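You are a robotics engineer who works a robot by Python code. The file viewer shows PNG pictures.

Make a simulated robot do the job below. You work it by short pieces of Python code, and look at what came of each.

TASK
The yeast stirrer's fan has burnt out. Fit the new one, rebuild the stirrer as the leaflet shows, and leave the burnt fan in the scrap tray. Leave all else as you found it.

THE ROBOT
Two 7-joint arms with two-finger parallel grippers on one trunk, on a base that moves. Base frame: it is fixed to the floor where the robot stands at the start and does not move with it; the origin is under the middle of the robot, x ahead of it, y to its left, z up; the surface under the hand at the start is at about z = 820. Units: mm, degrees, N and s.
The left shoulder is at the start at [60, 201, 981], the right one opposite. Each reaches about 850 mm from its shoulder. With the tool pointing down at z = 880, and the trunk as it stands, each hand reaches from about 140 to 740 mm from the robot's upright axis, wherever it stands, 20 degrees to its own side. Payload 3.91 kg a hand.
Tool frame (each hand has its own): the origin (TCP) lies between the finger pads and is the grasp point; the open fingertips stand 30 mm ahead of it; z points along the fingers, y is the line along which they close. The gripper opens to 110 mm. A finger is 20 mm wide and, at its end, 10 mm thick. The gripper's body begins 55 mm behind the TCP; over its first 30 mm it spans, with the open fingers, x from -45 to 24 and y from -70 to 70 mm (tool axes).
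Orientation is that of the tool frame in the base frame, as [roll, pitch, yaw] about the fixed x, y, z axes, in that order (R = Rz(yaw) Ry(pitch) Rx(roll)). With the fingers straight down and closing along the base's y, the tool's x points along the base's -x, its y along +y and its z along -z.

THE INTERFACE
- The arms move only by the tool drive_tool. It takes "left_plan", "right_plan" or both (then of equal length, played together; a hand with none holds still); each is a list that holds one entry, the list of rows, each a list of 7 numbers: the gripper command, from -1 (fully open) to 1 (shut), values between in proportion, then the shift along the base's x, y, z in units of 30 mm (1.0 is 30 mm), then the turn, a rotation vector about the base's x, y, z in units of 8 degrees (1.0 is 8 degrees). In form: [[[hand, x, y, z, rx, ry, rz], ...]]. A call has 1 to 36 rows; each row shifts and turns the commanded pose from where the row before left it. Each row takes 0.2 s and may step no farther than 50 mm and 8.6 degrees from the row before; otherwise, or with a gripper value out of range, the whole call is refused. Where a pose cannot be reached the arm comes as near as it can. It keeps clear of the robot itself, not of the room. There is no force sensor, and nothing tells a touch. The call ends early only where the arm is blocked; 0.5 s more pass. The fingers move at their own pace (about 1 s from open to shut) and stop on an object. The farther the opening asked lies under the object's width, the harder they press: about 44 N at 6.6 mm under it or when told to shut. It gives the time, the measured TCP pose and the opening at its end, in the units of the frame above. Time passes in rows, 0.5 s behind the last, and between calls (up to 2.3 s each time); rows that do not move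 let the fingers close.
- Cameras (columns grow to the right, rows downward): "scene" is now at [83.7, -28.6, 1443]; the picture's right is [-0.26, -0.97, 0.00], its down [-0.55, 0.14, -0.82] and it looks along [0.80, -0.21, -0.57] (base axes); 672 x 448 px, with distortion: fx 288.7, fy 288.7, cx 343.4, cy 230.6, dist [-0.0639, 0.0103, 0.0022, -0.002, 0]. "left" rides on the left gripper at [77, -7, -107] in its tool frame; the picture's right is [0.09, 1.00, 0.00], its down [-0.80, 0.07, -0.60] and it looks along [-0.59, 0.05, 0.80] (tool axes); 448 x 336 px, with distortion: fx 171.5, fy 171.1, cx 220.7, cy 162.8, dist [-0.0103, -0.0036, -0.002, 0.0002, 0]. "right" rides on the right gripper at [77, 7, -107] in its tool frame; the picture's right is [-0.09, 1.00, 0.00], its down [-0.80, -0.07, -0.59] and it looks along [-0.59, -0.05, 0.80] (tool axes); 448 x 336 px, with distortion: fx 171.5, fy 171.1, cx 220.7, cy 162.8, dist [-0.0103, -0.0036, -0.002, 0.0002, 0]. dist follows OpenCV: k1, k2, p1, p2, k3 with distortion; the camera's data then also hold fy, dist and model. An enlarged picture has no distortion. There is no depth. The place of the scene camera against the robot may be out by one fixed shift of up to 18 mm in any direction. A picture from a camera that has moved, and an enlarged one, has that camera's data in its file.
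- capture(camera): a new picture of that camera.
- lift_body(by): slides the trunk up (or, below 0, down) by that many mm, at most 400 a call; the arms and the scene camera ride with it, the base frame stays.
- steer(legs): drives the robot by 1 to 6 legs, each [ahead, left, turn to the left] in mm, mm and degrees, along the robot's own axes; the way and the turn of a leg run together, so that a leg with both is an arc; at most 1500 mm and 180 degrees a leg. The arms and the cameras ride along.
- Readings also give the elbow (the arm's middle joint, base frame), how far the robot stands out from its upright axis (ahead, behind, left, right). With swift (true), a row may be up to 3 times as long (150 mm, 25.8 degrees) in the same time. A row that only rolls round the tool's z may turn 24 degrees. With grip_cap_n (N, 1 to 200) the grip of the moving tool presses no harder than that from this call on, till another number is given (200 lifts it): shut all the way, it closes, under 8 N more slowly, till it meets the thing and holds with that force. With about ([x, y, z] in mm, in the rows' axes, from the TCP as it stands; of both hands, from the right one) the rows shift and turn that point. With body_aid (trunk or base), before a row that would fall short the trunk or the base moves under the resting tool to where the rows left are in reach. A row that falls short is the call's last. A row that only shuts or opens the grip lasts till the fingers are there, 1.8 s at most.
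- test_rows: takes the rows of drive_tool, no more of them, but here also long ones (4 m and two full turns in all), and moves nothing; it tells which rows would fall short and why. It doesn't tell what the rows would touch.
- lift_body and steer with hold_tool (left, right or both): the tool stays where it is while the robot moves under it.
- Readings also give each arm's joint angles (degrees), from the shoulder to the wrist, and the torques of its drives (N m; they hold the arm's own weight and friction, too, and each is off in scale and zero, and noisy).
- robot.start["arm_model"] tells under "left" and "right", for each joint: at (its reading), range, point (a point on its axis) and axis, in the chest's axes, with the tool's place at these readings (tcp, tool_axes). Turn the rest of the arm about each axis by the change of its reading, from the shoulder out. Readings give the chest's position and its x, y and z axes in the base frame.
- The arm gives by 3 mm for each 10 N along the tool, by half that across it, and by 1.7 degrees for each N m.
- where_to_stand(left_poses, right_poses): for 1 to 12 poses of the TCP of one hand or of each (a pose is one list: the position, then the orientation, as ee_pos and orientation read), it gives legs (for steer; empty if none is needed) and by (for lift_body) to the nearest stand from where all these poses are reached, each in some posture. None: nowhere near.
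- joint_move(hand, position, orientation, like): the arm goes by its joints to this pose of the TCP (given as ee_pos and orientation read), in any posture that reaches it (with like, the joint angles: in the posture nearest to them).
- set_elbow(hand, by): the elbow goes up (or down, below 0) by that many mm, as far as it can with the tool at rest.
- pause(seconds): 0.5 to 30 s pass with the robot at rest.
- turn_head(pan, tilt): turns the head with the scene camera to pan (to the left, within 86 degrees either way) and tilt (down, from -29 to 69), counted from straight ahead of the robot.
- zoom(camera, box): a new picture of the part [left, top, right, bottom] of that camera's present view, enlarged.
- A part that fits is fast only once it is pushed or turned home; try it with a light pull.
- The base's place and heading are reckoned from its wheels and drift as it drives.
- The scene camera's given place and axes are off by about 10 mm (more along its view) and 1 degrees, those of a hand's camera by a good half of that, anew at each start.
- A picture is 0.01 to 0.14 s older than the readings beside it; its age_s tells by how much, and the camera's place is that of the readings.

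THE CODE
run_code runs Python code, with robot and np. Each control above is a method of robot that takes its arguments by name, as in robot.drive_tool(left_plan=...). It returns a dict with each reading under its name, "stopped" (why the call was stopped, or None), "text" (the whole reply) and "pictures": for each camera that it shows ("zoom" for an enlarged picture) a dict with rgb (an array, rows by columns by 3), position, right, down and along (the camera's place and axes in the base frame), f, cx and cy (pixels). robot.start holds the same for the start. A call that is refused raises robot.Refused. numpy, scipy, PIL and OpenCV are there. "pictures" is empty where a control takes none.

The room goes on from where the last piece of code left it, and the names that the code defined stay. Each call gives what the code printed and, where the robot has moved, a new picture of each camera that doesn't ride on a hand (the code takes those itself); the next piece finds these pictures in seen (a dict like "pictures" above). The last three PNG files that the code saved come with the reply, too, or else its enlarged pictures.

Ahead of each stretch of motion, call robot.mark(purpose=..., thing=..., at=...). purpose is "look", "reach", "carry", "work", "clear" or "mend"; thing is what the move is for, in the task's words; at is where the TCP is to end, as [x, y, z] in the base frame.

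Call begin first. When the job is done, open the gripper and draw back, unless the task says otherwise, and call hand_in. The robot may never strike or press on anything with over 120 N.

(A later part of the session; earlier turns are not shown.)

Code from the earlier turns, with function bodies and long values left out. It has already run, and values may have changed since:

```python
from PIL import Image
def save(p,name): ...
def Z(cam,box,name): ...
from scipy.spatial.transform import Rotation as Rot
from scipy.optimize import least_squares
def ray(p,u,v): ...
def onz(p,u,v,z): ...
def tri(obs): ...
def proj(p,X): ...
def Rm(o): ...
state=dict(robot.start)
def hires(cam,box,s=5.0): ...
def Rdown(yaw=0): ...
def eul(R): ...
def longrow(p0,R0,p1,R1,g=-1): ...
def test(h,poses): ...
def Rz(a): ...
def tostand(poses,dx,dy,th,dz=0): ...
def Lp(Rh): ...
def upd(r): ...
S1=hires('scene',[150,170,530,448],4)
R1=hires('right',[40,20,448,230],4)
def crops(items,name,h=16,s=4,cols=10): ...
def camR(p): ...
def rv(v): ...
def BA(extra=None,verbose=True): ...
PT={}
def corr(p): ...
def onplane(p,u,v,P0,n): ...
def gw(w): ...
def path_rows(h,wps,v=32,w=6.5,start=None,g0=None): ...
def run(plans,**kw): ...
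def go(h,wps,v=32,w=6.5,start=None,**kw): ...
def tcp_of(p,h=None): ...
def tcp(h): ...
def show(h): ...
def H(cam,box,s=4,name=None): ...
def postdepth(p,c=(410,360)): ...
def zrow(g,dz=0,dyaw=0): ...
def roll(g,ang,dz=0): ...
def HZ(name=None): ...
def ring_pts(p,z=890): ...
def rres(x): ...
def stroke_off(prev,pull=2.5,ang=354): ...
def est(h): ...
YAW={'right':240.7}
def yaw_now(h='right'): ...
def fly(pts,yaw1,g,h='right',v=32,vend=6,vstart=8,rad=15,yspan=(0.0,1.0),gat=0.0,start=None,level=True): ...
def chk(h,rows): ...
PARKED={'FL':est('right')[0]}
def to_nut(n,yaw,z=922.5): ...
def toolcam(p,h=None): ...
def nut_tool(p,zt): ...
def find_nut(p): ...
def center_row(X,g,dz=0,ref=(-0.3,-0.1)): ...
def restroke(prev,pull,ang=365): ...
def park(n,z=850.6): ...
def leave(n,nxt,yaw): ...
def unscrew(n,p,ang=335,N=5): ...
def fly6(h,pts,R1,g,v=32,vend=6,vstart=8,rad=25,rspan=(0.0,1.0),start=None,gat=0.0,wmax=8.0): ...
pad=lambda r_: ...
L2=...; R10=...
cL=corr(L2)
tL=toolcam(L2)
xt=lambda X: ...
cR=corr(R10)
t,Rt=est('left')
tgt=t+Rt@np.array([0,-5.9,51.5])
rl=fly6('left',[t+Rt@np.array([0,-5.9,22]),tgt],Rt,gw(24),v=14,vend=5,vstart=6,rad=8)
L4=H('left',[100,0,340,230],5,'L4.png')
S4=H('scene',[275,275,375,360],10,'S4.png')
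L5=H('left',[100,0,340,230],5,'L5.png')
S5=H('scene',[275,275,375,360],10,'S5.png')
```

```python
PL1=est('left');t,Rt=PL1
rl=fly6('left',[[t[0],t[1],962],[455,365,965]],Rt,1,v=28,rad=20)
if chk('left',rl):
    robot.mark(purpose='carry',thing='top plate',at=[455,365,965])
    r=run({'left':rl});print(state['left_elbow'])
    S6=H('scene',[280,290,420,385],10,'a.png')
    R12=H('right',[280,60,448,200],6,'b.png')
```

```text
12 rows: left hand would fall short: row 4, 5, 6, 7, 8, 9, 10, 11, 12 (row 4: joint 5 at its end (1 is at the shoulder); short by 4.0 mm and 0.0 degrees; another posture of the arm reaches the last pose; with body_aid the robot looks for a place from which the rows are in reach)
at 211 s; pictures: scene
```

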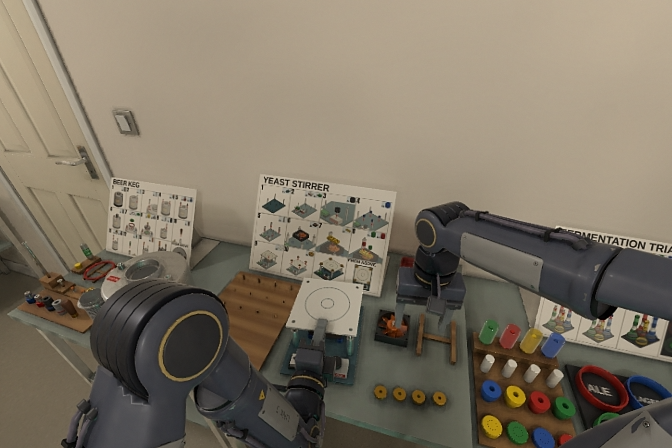

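```python
AM=robot.start['arm_model']
def fk(h,q,full=False):
    m=AM[h];R=np.eye(3);t=np.zeros(3);pts=[]
    for i in range(7):
        a=np.array(m['axis'][i]);a/=np.linalg.norm(a);p=np.array(m['point'][i]);pts.append(R@p+t)
        Q=Rot.from_rotvec(a*np.radians(q[i]-m['at'][i])).as_matrix();t=t+R@(p-Q@p);R=R@Q
    C=np.array(state['chest axes']).T;c=np.array(state['chest position'])
    P=C@(R@np.array(m['tcp'])+t)+c;O=C@R@np.array(m['tool_axes']).T
    return (P,O,[C@x+c for x in pts]) if full else (P,O)
def ik(h,P,O,q0,fix=None,wq=1e-3):
    lo,hi=np.array(AM[h]['range']).T
    def f(q):
        p,o=fk(h,q);r=list(p-P)+list(3*Rot.from_matrix(o@O.T).as_rotvec(degrees=True))+list(wq*(q-q0))
        if fix: r.append(q[fix[0]]-fix[1])
        return r
    s=least_squares(f,np.clip(q0,lo+.01,hi-.01),bounds=(lo,hi));return s.x,np.linalg.norm(s.fun[:6])
q=np.array(state['left_joint angles']);P,O,pts=fk('left',q,True);print(P,eul(O),pts[3])
for j5 in (-163,-155,-145,-135,-120):
    x,e=ik('left',P,O,q,(4,j5));print(j5,x,round(e,1),fk('left',x,True)[2][3])
for tgt,yw in (([494,161,962],0),([480,260,965],0),([455,365,965],0),([480,260,965],10),([455,365,965],20),([455,365,965],35),([480,365,965],-15)):
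    x,e=ik('left',np.array(tgt,float),Rz(yw)@O,q);print(tgt,yw,x,round(e,1),fk('left',x,True)[2][3])
t,Rt=PL1
for pts_,yw in (([[t[0],t[1],950],[455,365,955]],0),([[t[0],t[1],950],[455,365,955]],20),([[t[0],t[1],950],[455,365,955]],35),([[t[0],t[1],945],[480,365,945]],20)):
    print(pts_,yw);chk('left',fly6('left',pts_,Rz(yw)@Rt,1,v=28,rad=15,rspan=(25,1.0)))
```

```text
[494.5 159.  916.1] [90.2 -0.1 88. ] [ 261.2  254.7 1214.7]
-163 [ -39.5   57.9   -0.1  124.7 -163.    84.4   72.3] 0.0 [ 263.3  260.7 1213. ]
-155 [ -71.8   67.1  -34.7  124.7 -155.    72.4  103.3] 0.0 [ 194.   100.1 1206.5]
-145 [ -86.1   79.7  -49.4  124.3 -151.1   63.6  121.1] 3.9 [ 146.2   18.5 1151.9]
-135 [ -87.5   81.2  -49.6  123.8 -148.1   62.5  121.1] 8.5 [ 140.7   11.2 1144.3]
-120 [ -89.6   83.7  -50.   122.9 -143.6   60.6  121.1] 15.5 [ 131.6    0.1 1131.8]
[494, 161, 962] 0 [ -42.1   48.8   -0.7  126.2 -160.4   77.1   70.3] 0.0 [ 223.9  272.4 1249.5]
[480, 260, 965] 0 [ -85.7  102.6  -76.8  132.7 -164.    70.9  161.4] 18.4 [ 164.1  -20.7 1024.9]
[455, 365, 965] 0 [ -61.4  109.8  -87.7  134.3 -164.    95.2  172. ] 23.6 [270.3  56.9 969.7]
[480, 260, 965] 10 [ -35.6   43.2   -6.4  132.1 -162.    79.2   73.1] 0.0 [ 208.1  310.9 1259.5]
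[455, 365, 965] 20 [ -59.3   53.   -50.5  136.  -164.    73.   105.2] 2.6 [ 200.3  193.8 1252.6]
[455, 365, 965] 35 [ -32.6   42.1   -8.4  131.5 -142.6   85.    70.7] 0.0 [ 205.5  324.4 1259.4]
[480, 365, 965] -15 [ -49.9  109.7  -92.4  124.2 -164.   110.3  172. ] 31.6 [306.8 107.8 957.8]
[[np.float64(494.69805053466166), np.float64(160.9299800778993), 950], [455, 365, 955]] 0
12 rows: left hand would fall short: row 4, 5, 6, 7, 8, 9, 10, 11, 12 (row 4: joint 5 at its end (1 is at the shoulder); short by 5.0 mm and 0.0 degrees; another posture of the arm reaches the last pose; with body_aid the robot looks for a place from which the rows are in reach)
[[np.float64(494.69805053466166), np.float64(160.9299800778993), 950], [455, 365, 955]] 20
12 rows: every row is in reach
[[np.float64(494.69805053466166), np.float64(160.9299800778993), 950], [455, 365, 955]] 35
12 rows: every row is in reach
[[np.float64(494.69805053466166), np.float64(160.9299800778993), 945], [480, 365, 945]] 20
11 rows: every row is in reach
at 211 s; pictures: scene
```

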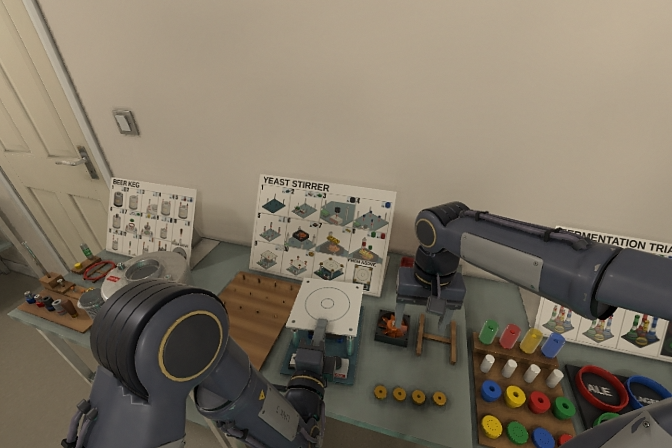

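```python
c=corr(S1);print('keg base',[onz(c,*uv,820) for uv in ((205,555),(160,660),(60,735))],'keg top rim',[onz(c,*uv,980) for uv in ((150,370),(140,430),(90,500))])
hold=np.array([455,340,955.]);Rhold=Rz(30)@Rt
print('plate corners',[hold+Rhold@[a,0,b] for a in (-78,78) for b in (6,162)])
rl=fly6('left',[[t[0],t[1],950],hold],Rhold,1,v=26,rad=15,rspan=(25,1.0))
if chk('left',rl):
    robot.mark(purpose='carry',thing='top plate',at=[455,340,955])
    r=run({'left':rl});print(state['left_elbow'])
    S6=H('scene',[280,290,420,385],10,'a.png')
    R12=H('right',[280,60,448,200],6,'b.png')
```

```text
keg base [array([598.2, 512. , 820. ]), array([517., 497., 820.]), array([462.3, 526.9, 820. ])] keg top rim [array([604.9, 505.3, 980. ]), array([555.6, 482.2, 980. ]), array([502.7, 478.7, 980. ])]
plate corners [array([497., 274., 955.]), array([634.6, 347.3, 954.1]), array([423.6, 411.7, 955. ]), array([561.3, 485. , 954.1])]
11 rows: every row is in reach
left cam-tcp [455.3 340.  955.8] [89.91, -0.14, 117.93] | read [456.4, 339.6, 956.2] w 4.8 q [-33.9, 44.2, -7.4, 132.8, -145.7, 86.7, 72.5] tau [-3.55, -11.51, 0.28, -2.42, -0.45, 1.37, -0.03] stopped None
[213.6, 318.8, 1252.3]
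at 214 s; pictures: scene, a.png, b.png
```

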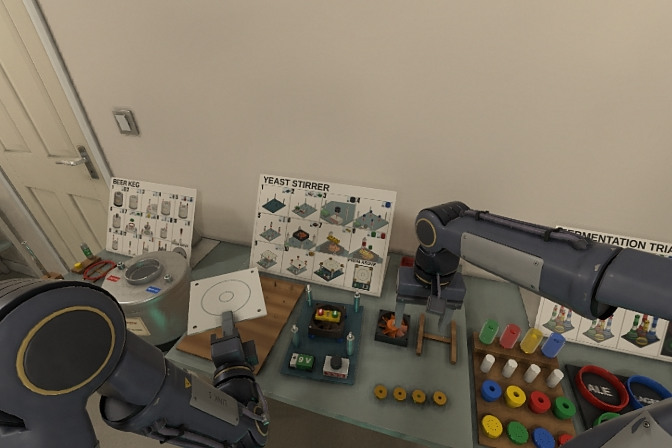

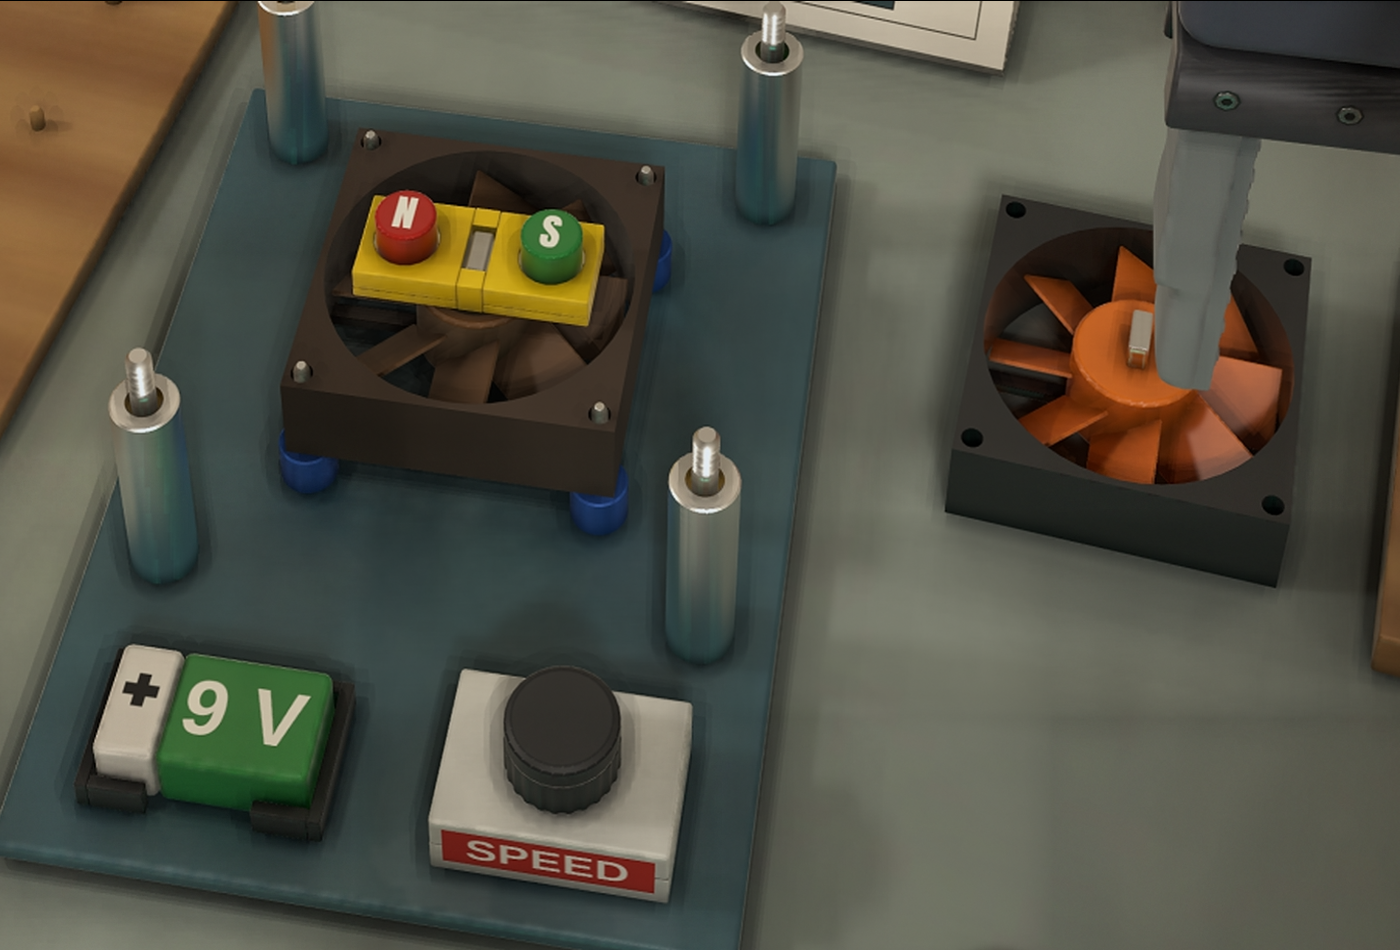

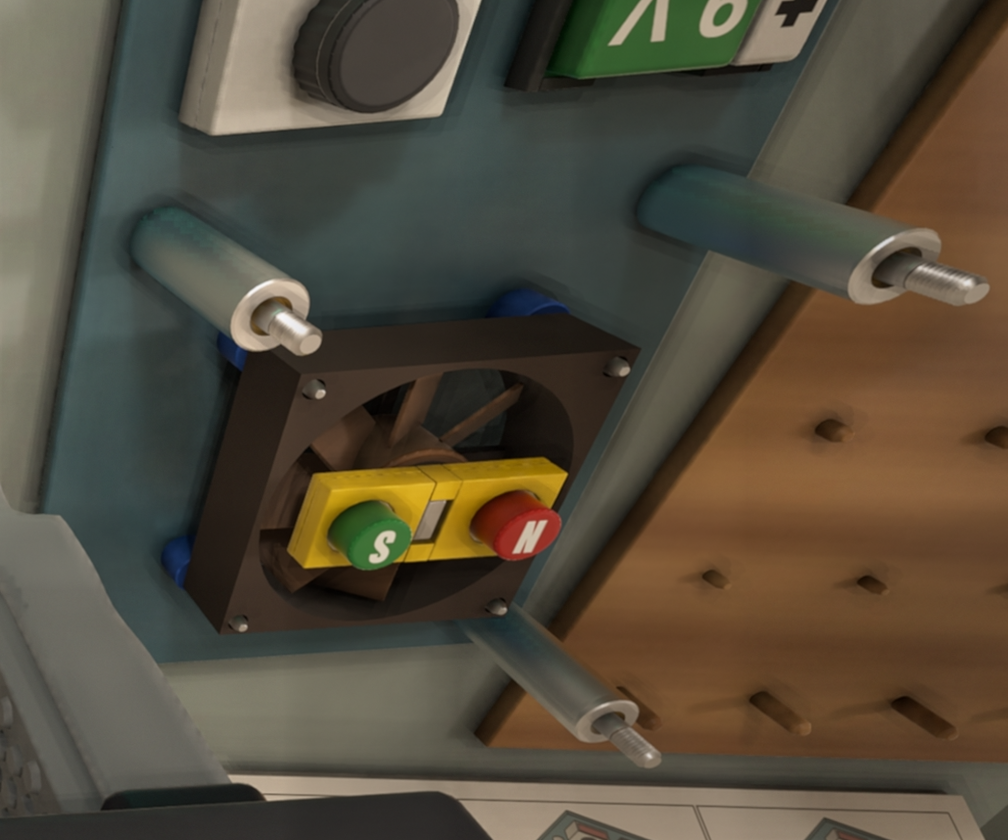

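```python
L6=H('left',[100,0,340,230],5,'L6.png')
Image.fromarray(np.hstack([L5['rgb'][:,300:1000],L6['rgb'][:,300:1000]])).save('a.png')
S7=H('scene',[90,235,280,370],6,'b.png')
print('keg label',tri([(corr(S1),12,485),(corr(R1),1394,781)]))
c6=corr(S6);c12=corr(R12);c5=corr(L5)
for n,a,b in (('pinFL',(302,366),(622,370)),('pinFR',(600,407),(318,393)),('pinBR',(647,171),(240,626)),('pinBL',(371,135),(500,609)),('hFL',(353,258),(549,459)),('hFR',(591,293),(313,474)),('hBR',(605,226),(306,567)),('key',(480,251),(433,520)),('N',(406,213),(529,534)),('S',(551,232),(383,544)),('postFL',(137,356),(977,291)),('postFR',(707,436),(309,343)),('fanFL',(281,383),(640,349)),('fanFR',(618,431),(300,374)),('fanBR',(665,167),(221,633))):
    X,e=tri([(c6,*a),(c12,*b)]);PT['o_'+n]=X;print(n,X,e)
```

```text
keg label (array([552.1, 578.1, 927.1]), [0.2, 0.2])
pinFL [544.3 195.6 865.2] [0.4, 0.4]
pinFR [541.8 124.  864.8] [0.4, 0.4]
pinBR [613.9 121.  864.1] [0.3, 0.3]
pinBL [616.2 192.9 864.8] [0.4, 0.4]
hFL [570.4 188.2 867.5] [4.1, 4.1]
hFR [567.2 129.  867.7] [3.9, 3.9]
hBR [588.5 128.7 872.7] [0.1, 0.1]
key [577.8 158.1 872. ] [0.0, 0.0]
N [579.2 176.4 881. ] [0.4, 0.4]
S [577.6 140.5 881.2] [0.4, 0.4]
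postFL [516.8 225.3 900. ] [0.4, 0.4]
postFR [512.2  96.8 899.4] [0.3, 0.3]
fanFL [540.5 200.  862.9] [0.5, 0.5]
fanFR [536.8 119.1 863.5] [0.4, 0.4]
fanBR [616.6 116.7 863.2] [0.3, 0.3]
at 214 s; pictures: L6.png, a.png, b.png
```

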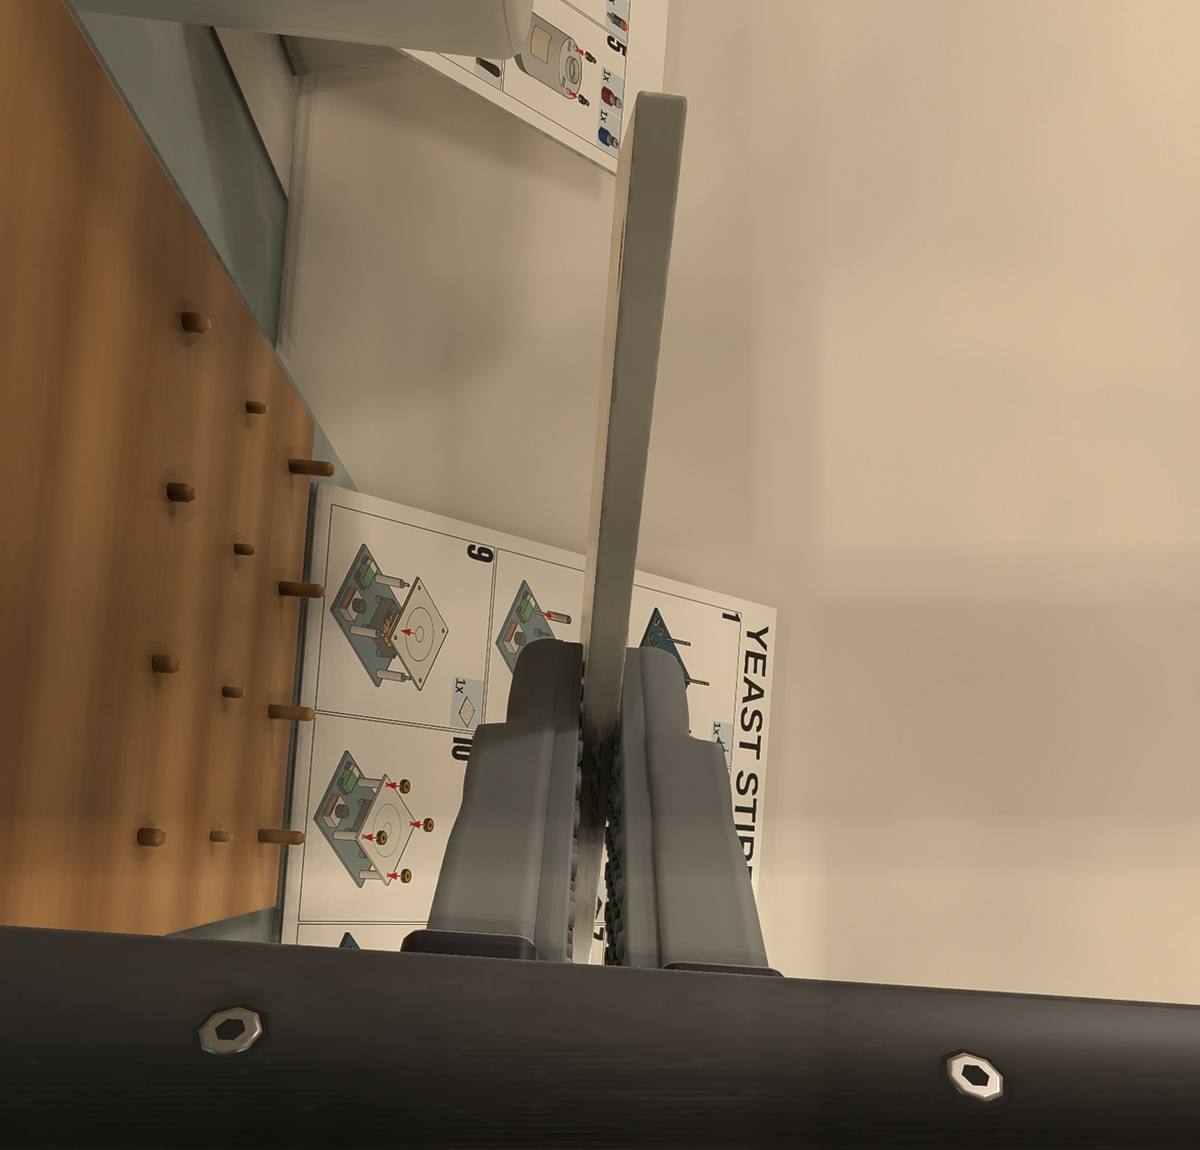

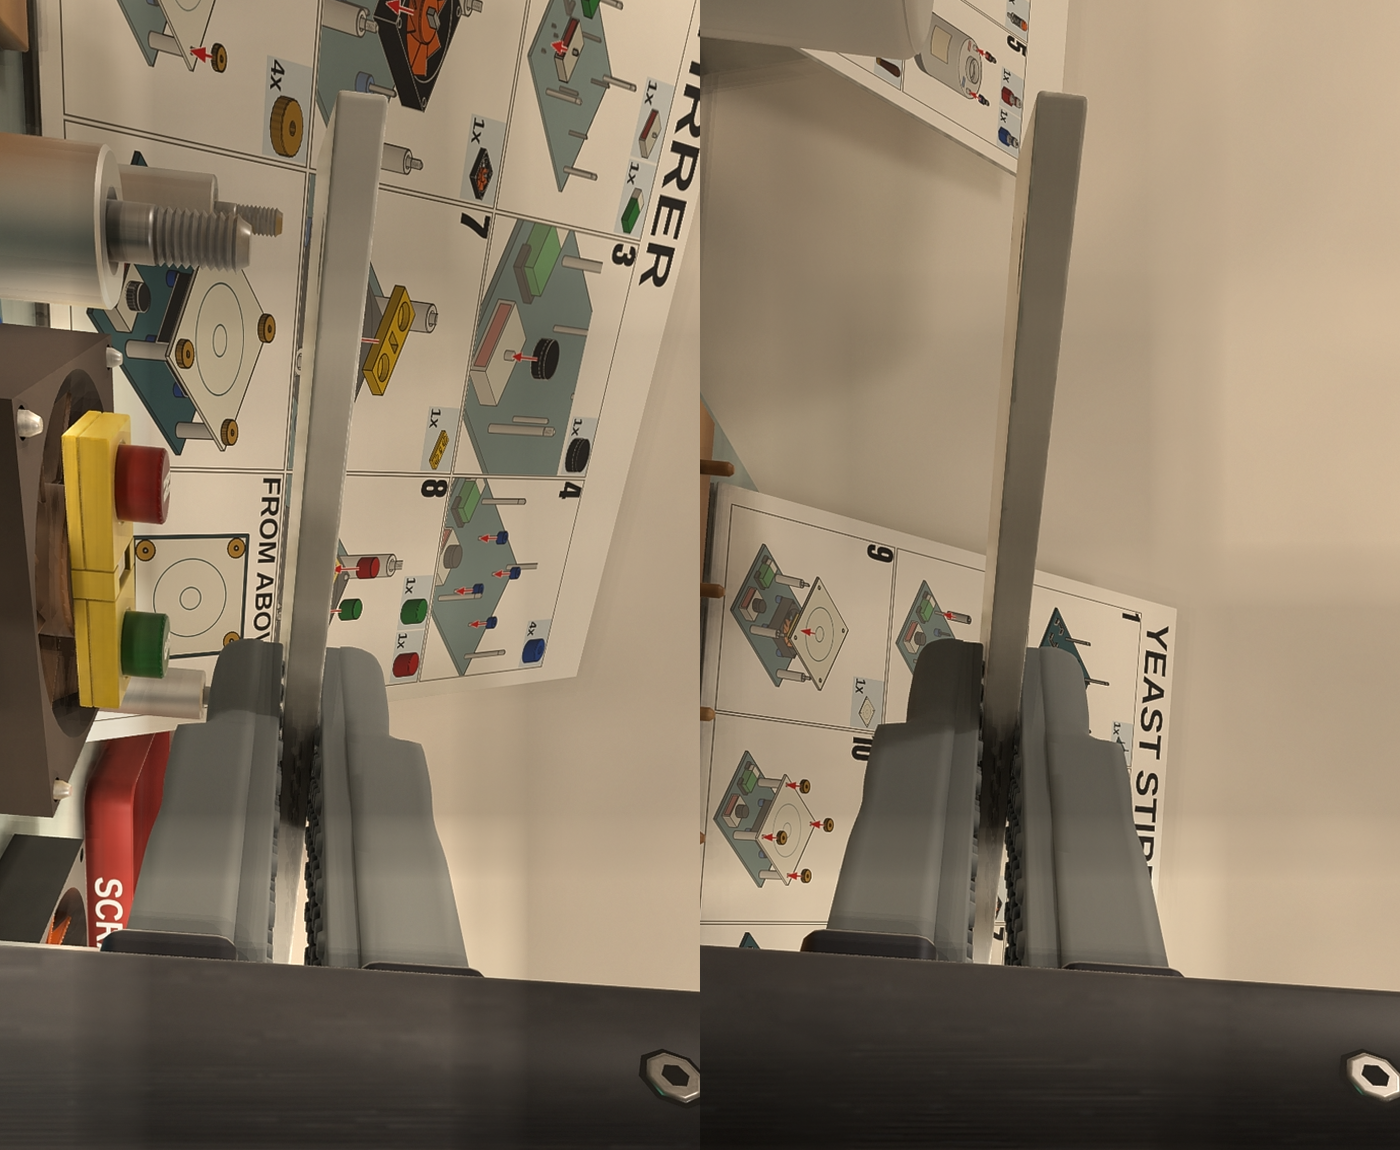

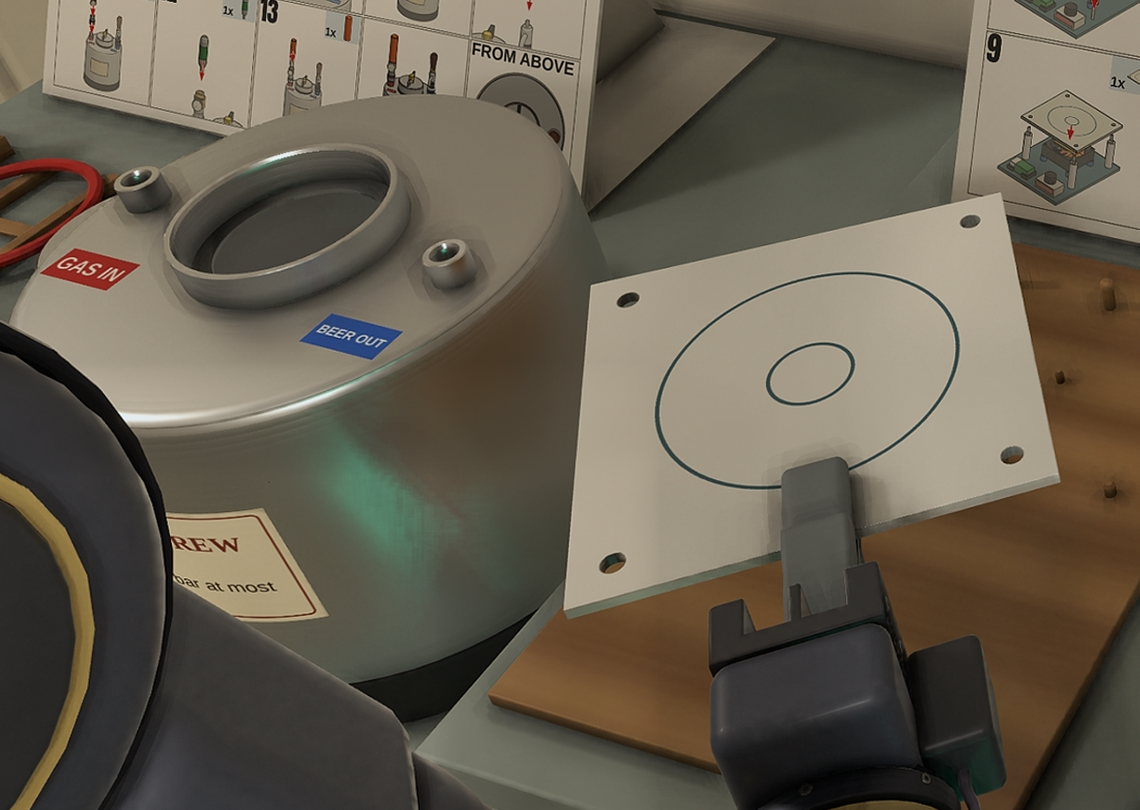

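```python
for n,uv in dict(hFL=(354,258),hFR=(591,282),hBR=(605,226),hBL=(373,197)).items(): print(n,onz(c6,*uv,872.7))
YAW['right']=-1.85
rr=fly([[560,125,975],[578,158.3,955],[578,158.3,925]],-1.85,gw(72),rad=20)
if chk('right',rr):
    robot.mark(purpose='reach',thing='magnet holder',at=[578,158.3,895.3])
    r=run({'right':rr})
    R13=H('right',[120,50,330,215],6,'a.png')
```

```text
hFL [571.5 188.1 872.7]
hFR [571.4 130.  872.7]
hBR [588.5 128.7 872.7]
hBL [590.4 187.1 872.7]
12 rows: every row is in reach
right cam-tcp [577.7 158.2 924.5] [179.83, -0.07, 178.09] | read [578.2, 157.8, 922.4] w 72.3 q [7.4, 44.5, 37.2, 78.9, -44.7, 77.5, 62.4] tau [-5.38, -15.48, 4.57, -5.03, 0.07, -0.15, 0.05] stopped None
at 217 s; pictures: scene, a.png
```

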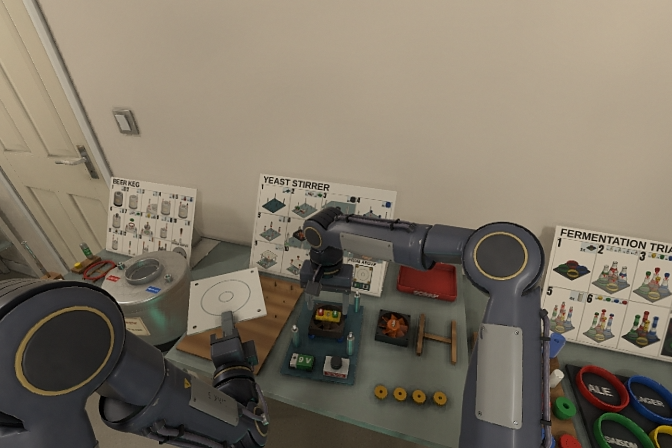

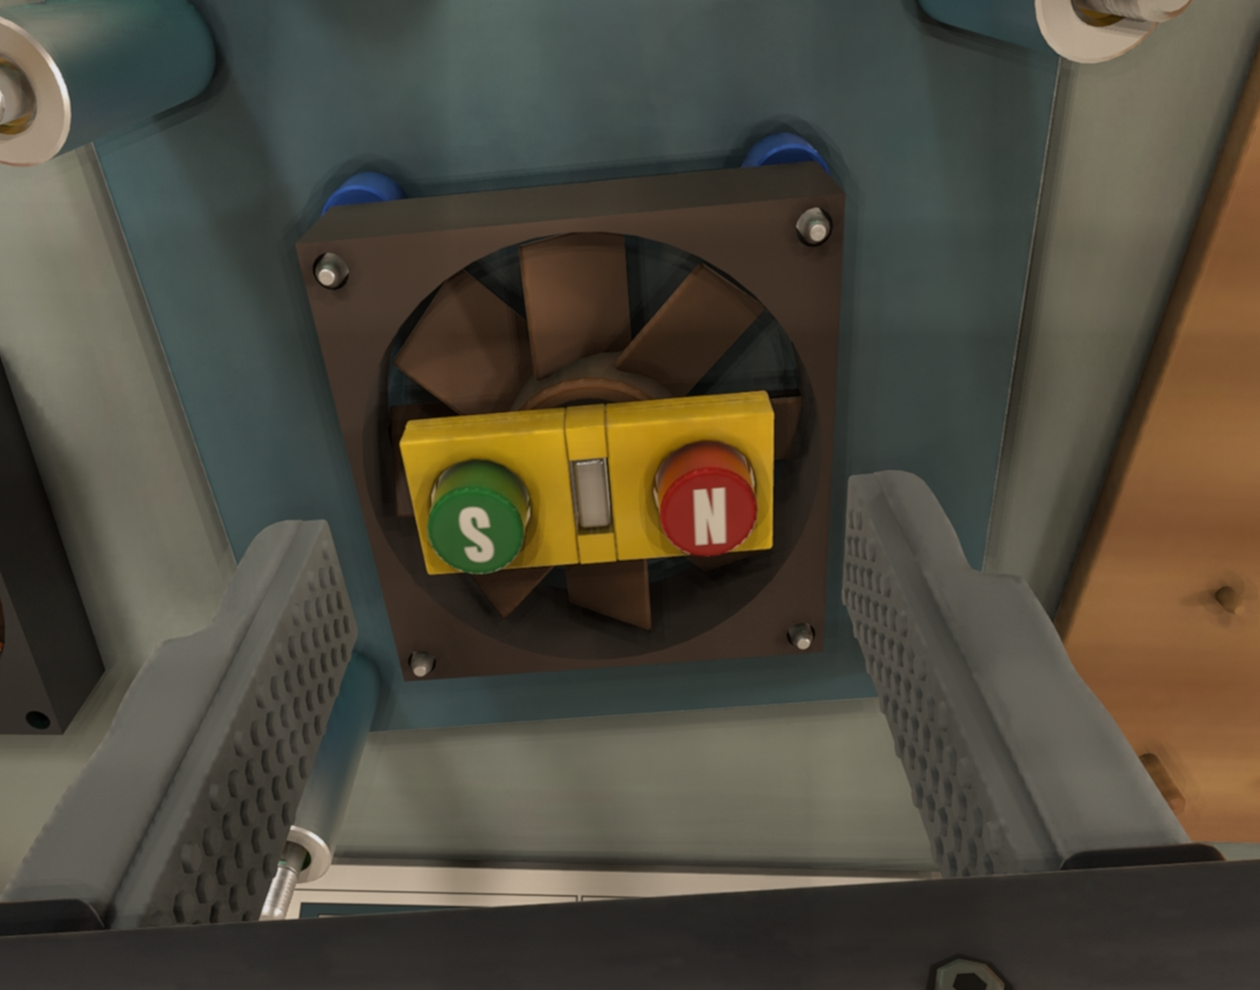

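```python
def square_pose(p,uvs,a=71.6,b=None,x0=(0,0,55,0),tilt=None):
    """uvs in the order FR,FL,BL,BR as seen with the hand at yaw 0; level rectangle in the tool frame"""
    b=b or a;c=toolcam(p);M=np.array([[b/2,-a/2,0],[b/2,a/2,0],[-b/2,a/2,0],[-b/2,-a/2,0]])
    keep=[i for i,u in enumerate(uvs) if u is not None];U=np.array([uvs[i] for i in keep],float)
    T=np.eye(3) if tilt is None else tilt
    f=lambda x:(proj(c,(M[keep]@Rz(x[3]).T)@T.T+x[:3])-U).ravel()
    s=least_squares(f,x0);print('pose',np.round(s.x,2).tolist(),'res',np.round(s.fun,1).tolist());return s.x
xp=square_pose(R13,[(327,276),(818,231),(804,641),(422,669)])
xf=square_pose(R13,[(296,245),(845,195),(823,651),(405,681)],a=80.2)
tc=toolcam(R13)
Hc=np.array([onz(tc,*uv,xf[2]-9.4) for uv in [(401,441),(774,411),(773,548),(427,574)]]);print(Hc,Hc.mean(0),np.degrees(np.arctan2(-(Hc[1]-Hc[0]+Hc[2]-Hc[3])[0],(Hc[1]-Hc[0]+Hc[2]-Hc[3])[1])))
print(est('right')[0])
for uv in [(408,421),(766,392)]: print(onplane(tc,*uv,Hc[0],np.array([1.,0,0])))
```

```text
pose [-0.38, 0.01, 56.82, 0.15] res [0.6, 0.1, -0.5, -0.4, 0.4, 0.4, -0.5, -0.1]
pose [-0.76, -0.14, 59.8, 0.27] res [0.3, 0.1, -0.2, -0.5, -0.1, 0.7, 0.1, -0.3]
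[[ 11.8 -28.7  50.4]
 [ 11.4  29.   50.4]
 [-12.4  29.   50.4]
 [-12.1 -29.2  50.4]] [-0.3  0.  50.4] 0.29981924099164003
[578.  158.  923.4]
[ 11.8 -28.8  58.4]
[11.8 28.7 57.4]
at 217 s; pictures: none, as the robot has not moved
```

```python
r=run({'right':[zrow(gw(68),-9),zrow(gw(68),-10),zrow(gw(68),-6),zrow(gw(68),-3.0)]})
BOX=[140,70,310,200]
R14=H('right',BOX,6,'R14.png')
robot.mark(purpose='work',thing='magnet holder',at=[578,158,901])
r=run({'right':[zrow(1)]},grip_cap_n=30)
R15=H('right',BOX,6,'R15.png');HOLD0=est('right')
r=run({'right':[zrow(1,2)]*3})
R16=H('right',BOX,6,'R16.png')
Image.fromarray(np.hstack([R15['rgb'],R16['rgb']])).save('a.png')
```

```text
right cam-tcp [577. 159. 897.] [179.8, -0.15, 178.05] | read [576.7, 158.1, 897.5] w 68.3 q [7.9, 46.1, 35.9, 81.0, -45.7, 74.0, 63.2] tau [-5.34, -15.5, 4.93, -4.58, 0.03, -0.1, 0.04] stopped None
right cam-tcp [576.5 157.2 898.1] [179.92, -0.43, 178.02] | read [576.7, 157.9, 897.7] w 57.2 q [8.0, 46.1, 35.9, 80.8, -45.6, 74.2, 63.1] tau [-5.71, -14.94, 5.08, -4.84, 0.09, -0.09, 0.05] stopped None
right cam-tcp [575.9 159.1 902.3] [179.87, -0.39, 178.12] | read [577.7, 158.0, 901.4] w 57.2 q [7.7, 45.8, 36.0, 80.4, -45.3, 74.8, 62.9] tau [-5.87, -15.25, 5.2, -5.06, 0.12, -0.06, -0.01] stopped None
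at 220 s; pictures: scene, R14.png, R15.png, R16.png
```

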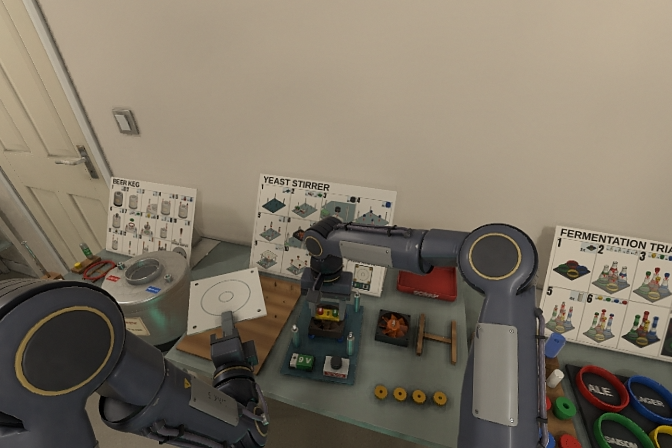

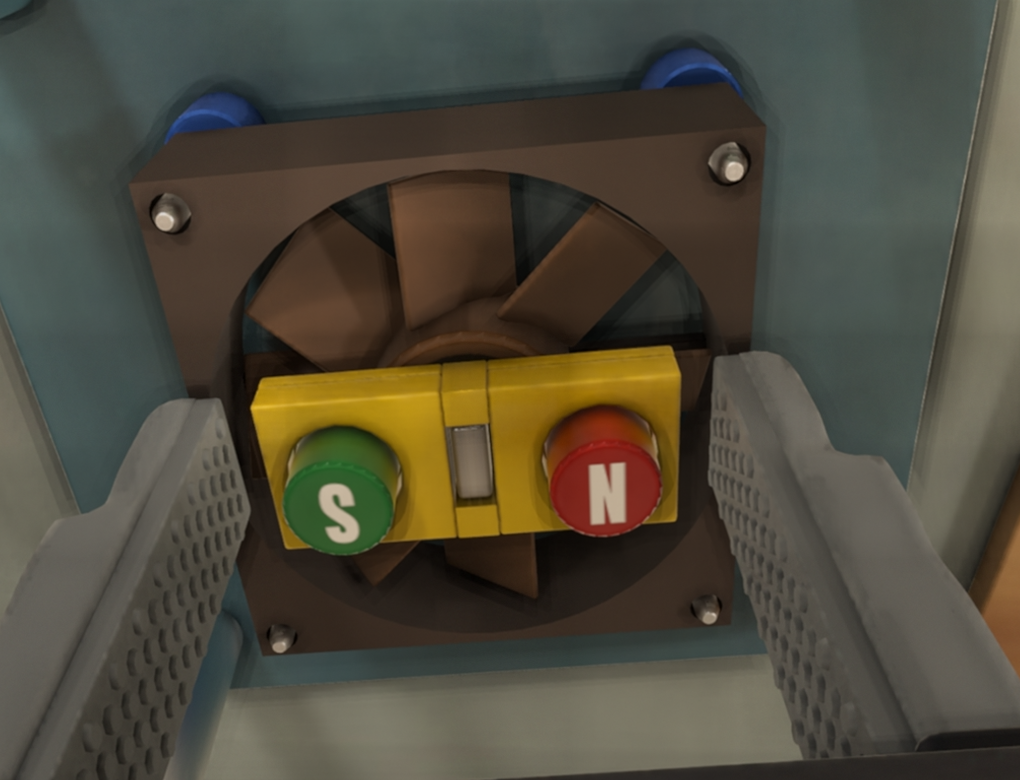

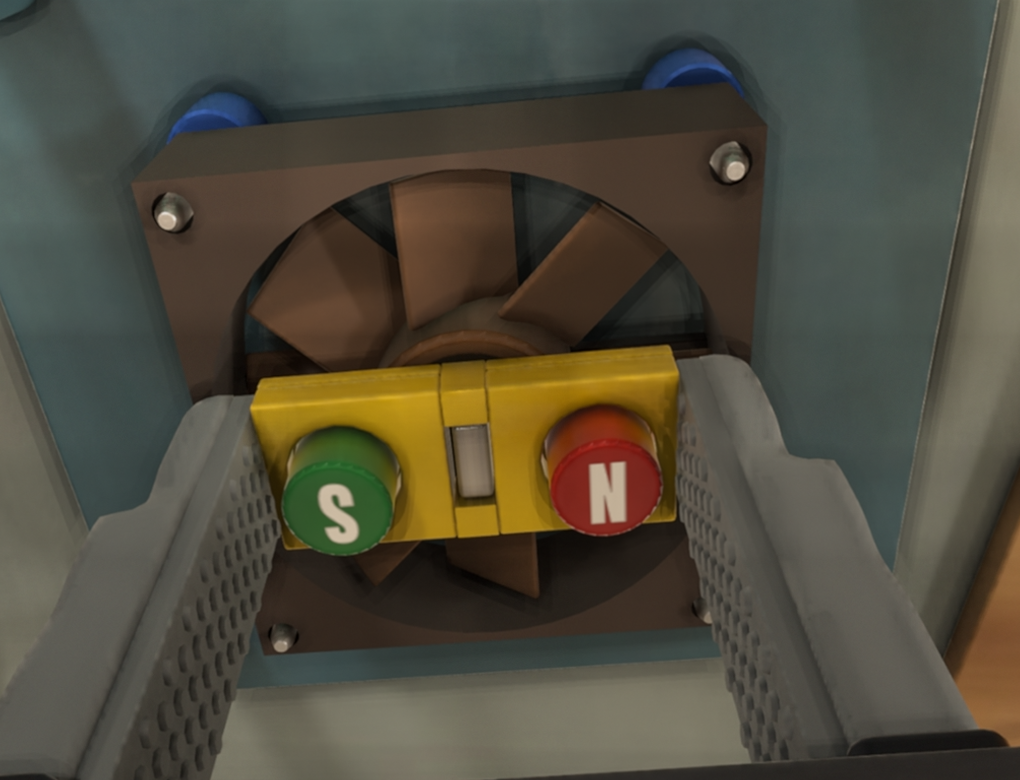

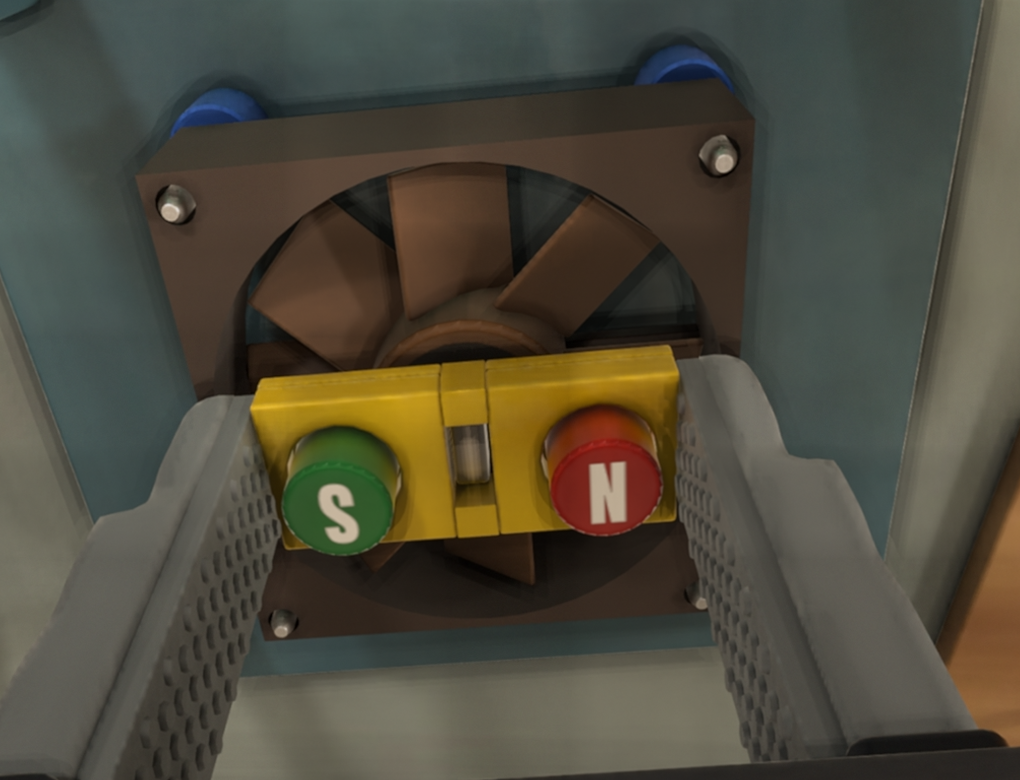

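```python
x15=square_pose(R15,[(133,184),(767,126),None,(264,655)],a=80.2,x0=(0,0,33,0))
xp15=square_pose(R15,[(170,218),(735,168),None,(282,644)],x0=(0,0,30,0))
x16=square_pose(R16,[(137,176),(756,119),None,(266,641)],a=80.2,x0=(0,0,33,0))
hb=x15[2]-1.6;print('holder bottom in tool z',hb)
ZT=818.7;HP=np.array([490,-5,ZT+hb+0.5])
p0=est('right')[0]
rr=fly([[p0[0],p0[1],955],[520,50,950],[HP[0],HP[1],895],HP],-1.85,1,v=28,vstart=5,vend=4)
if chk('right',rr):
    robot.mark(purpose='carry',thing='magnet holder',at=[float(x) for x in HP])
    r=run({'right':rr})
    R17=H('right',BOX,6,'a.png')
    S8=H('scene',[290,290,460,410],8,'s.png')
```

```text
pose [-1.63, 0.29, 33.74, 0.25] res [-1.2, -0.1, 0.4, 0.8, 1.1, -1.0]
pose [-1.24, 0.44, 31.01, 0.22] res [-1.3, 0.7, 0.8, 0.5, 0.6, -1.6]
pose [-1.68, -0.19, 37.58, 0.18] res [-0.9, 0.2, 0.5, 0.4, 0.6, -0.9]
holder bottom in tool z 32.136000978328724
14 rows: every row is in reach
right cam-tcp [489.9  -3.6 852.1] [179.9, -0.32, 178.03] | read [492.1, -3.1, 851.3] w 57.2 q [32.2, 25.2, 37.0, 116.2, -44.8, 53.9, 56.6] tau [-3.31, -10.95, 3.57, -3.99, 0.02, -0.18, 0.06] stopped None
at 223 s; pictures: scene, a.png, s.png
```

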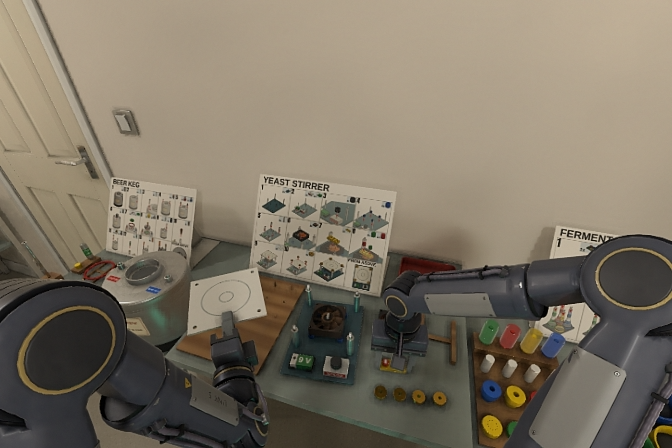

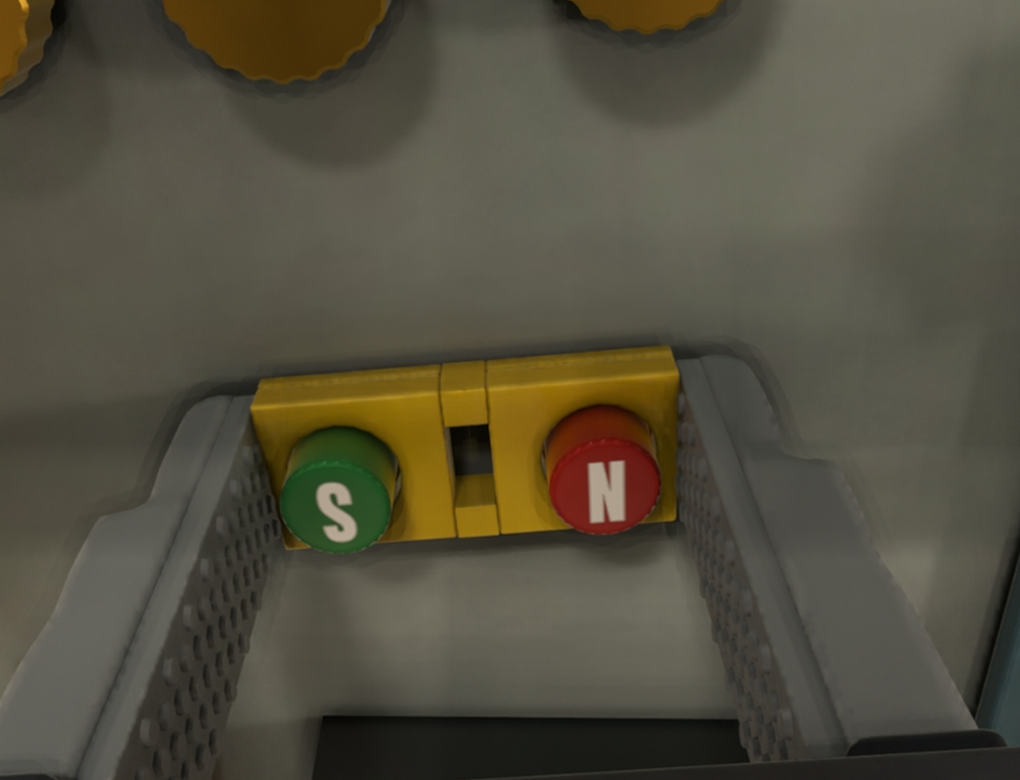

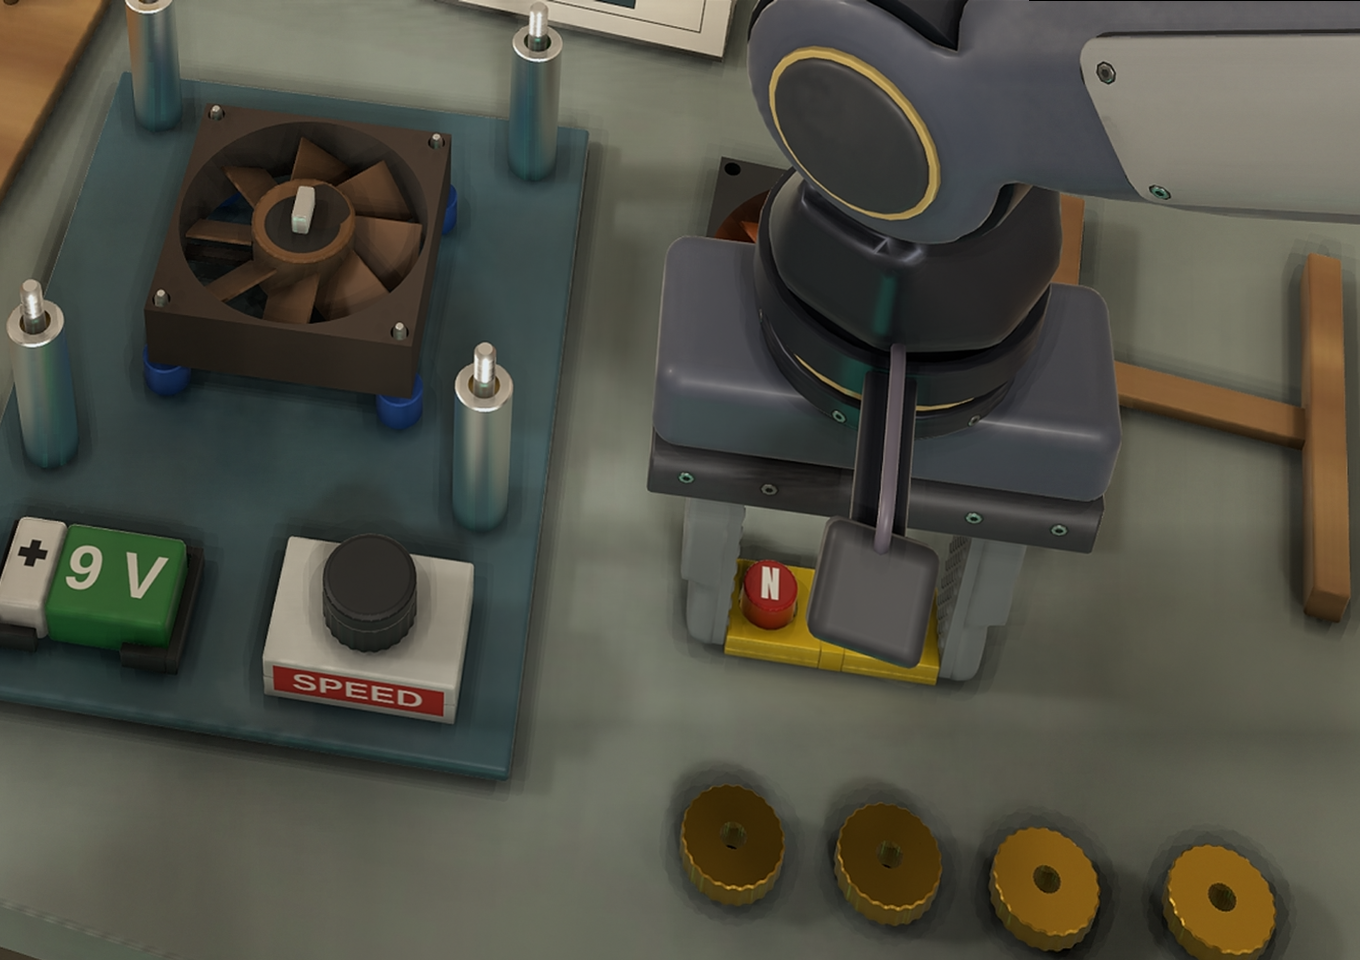

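```python
r=run({'right':[zrow(1,-0.8),zrow(gw(68))]});HPARK=est('right')
R18=H('right',BOX,6,'R18.png')
robot.mark(purpose='reach',thing='burnt fan',at=[577.6,158.3,876])
p0=HPARK[0]
rr=fly([[p0[0],p0[1],900],[530,60,952],[577.6,158.3,952],[577.6,158.3,876]],-1.7,gw(96),gat=35,rad=18,vend=5)
if chk('right',rr):
    r=run({'right':rr})
    BOXF=[110,60,340,215]
    R19=H('right',BOXF,6,'a.png')
```

```text
right cam-tcp [490.3  -4.2 851.4] [179.69, -0.17, 178.08] | read [489.0, -3.9, 851.1] w 68.0 q [32.3, 25.2, 36.9, 116.5, -44.9, 53.5, 56.7] tau [-2.96, -11.35, 3.81, -3.77, 0.11, -0.16, 0.0] stopped None
14 rows: every row is in reach
right cam-tcp [578.5 157.9 877.1] [179.76, -0.36, 178.31] | read [579.5, 157.7, 875.6] w 96.3 q [9.1, 48.2, 35.9, 81.9, -47.7, 71.8, 63.6] tau [-5.79, -15.94, 5.05, -4.36, 0.07, -0.07, 0.06] stopped None
at 228 s; pictures: scene, R18.png, a.png
```

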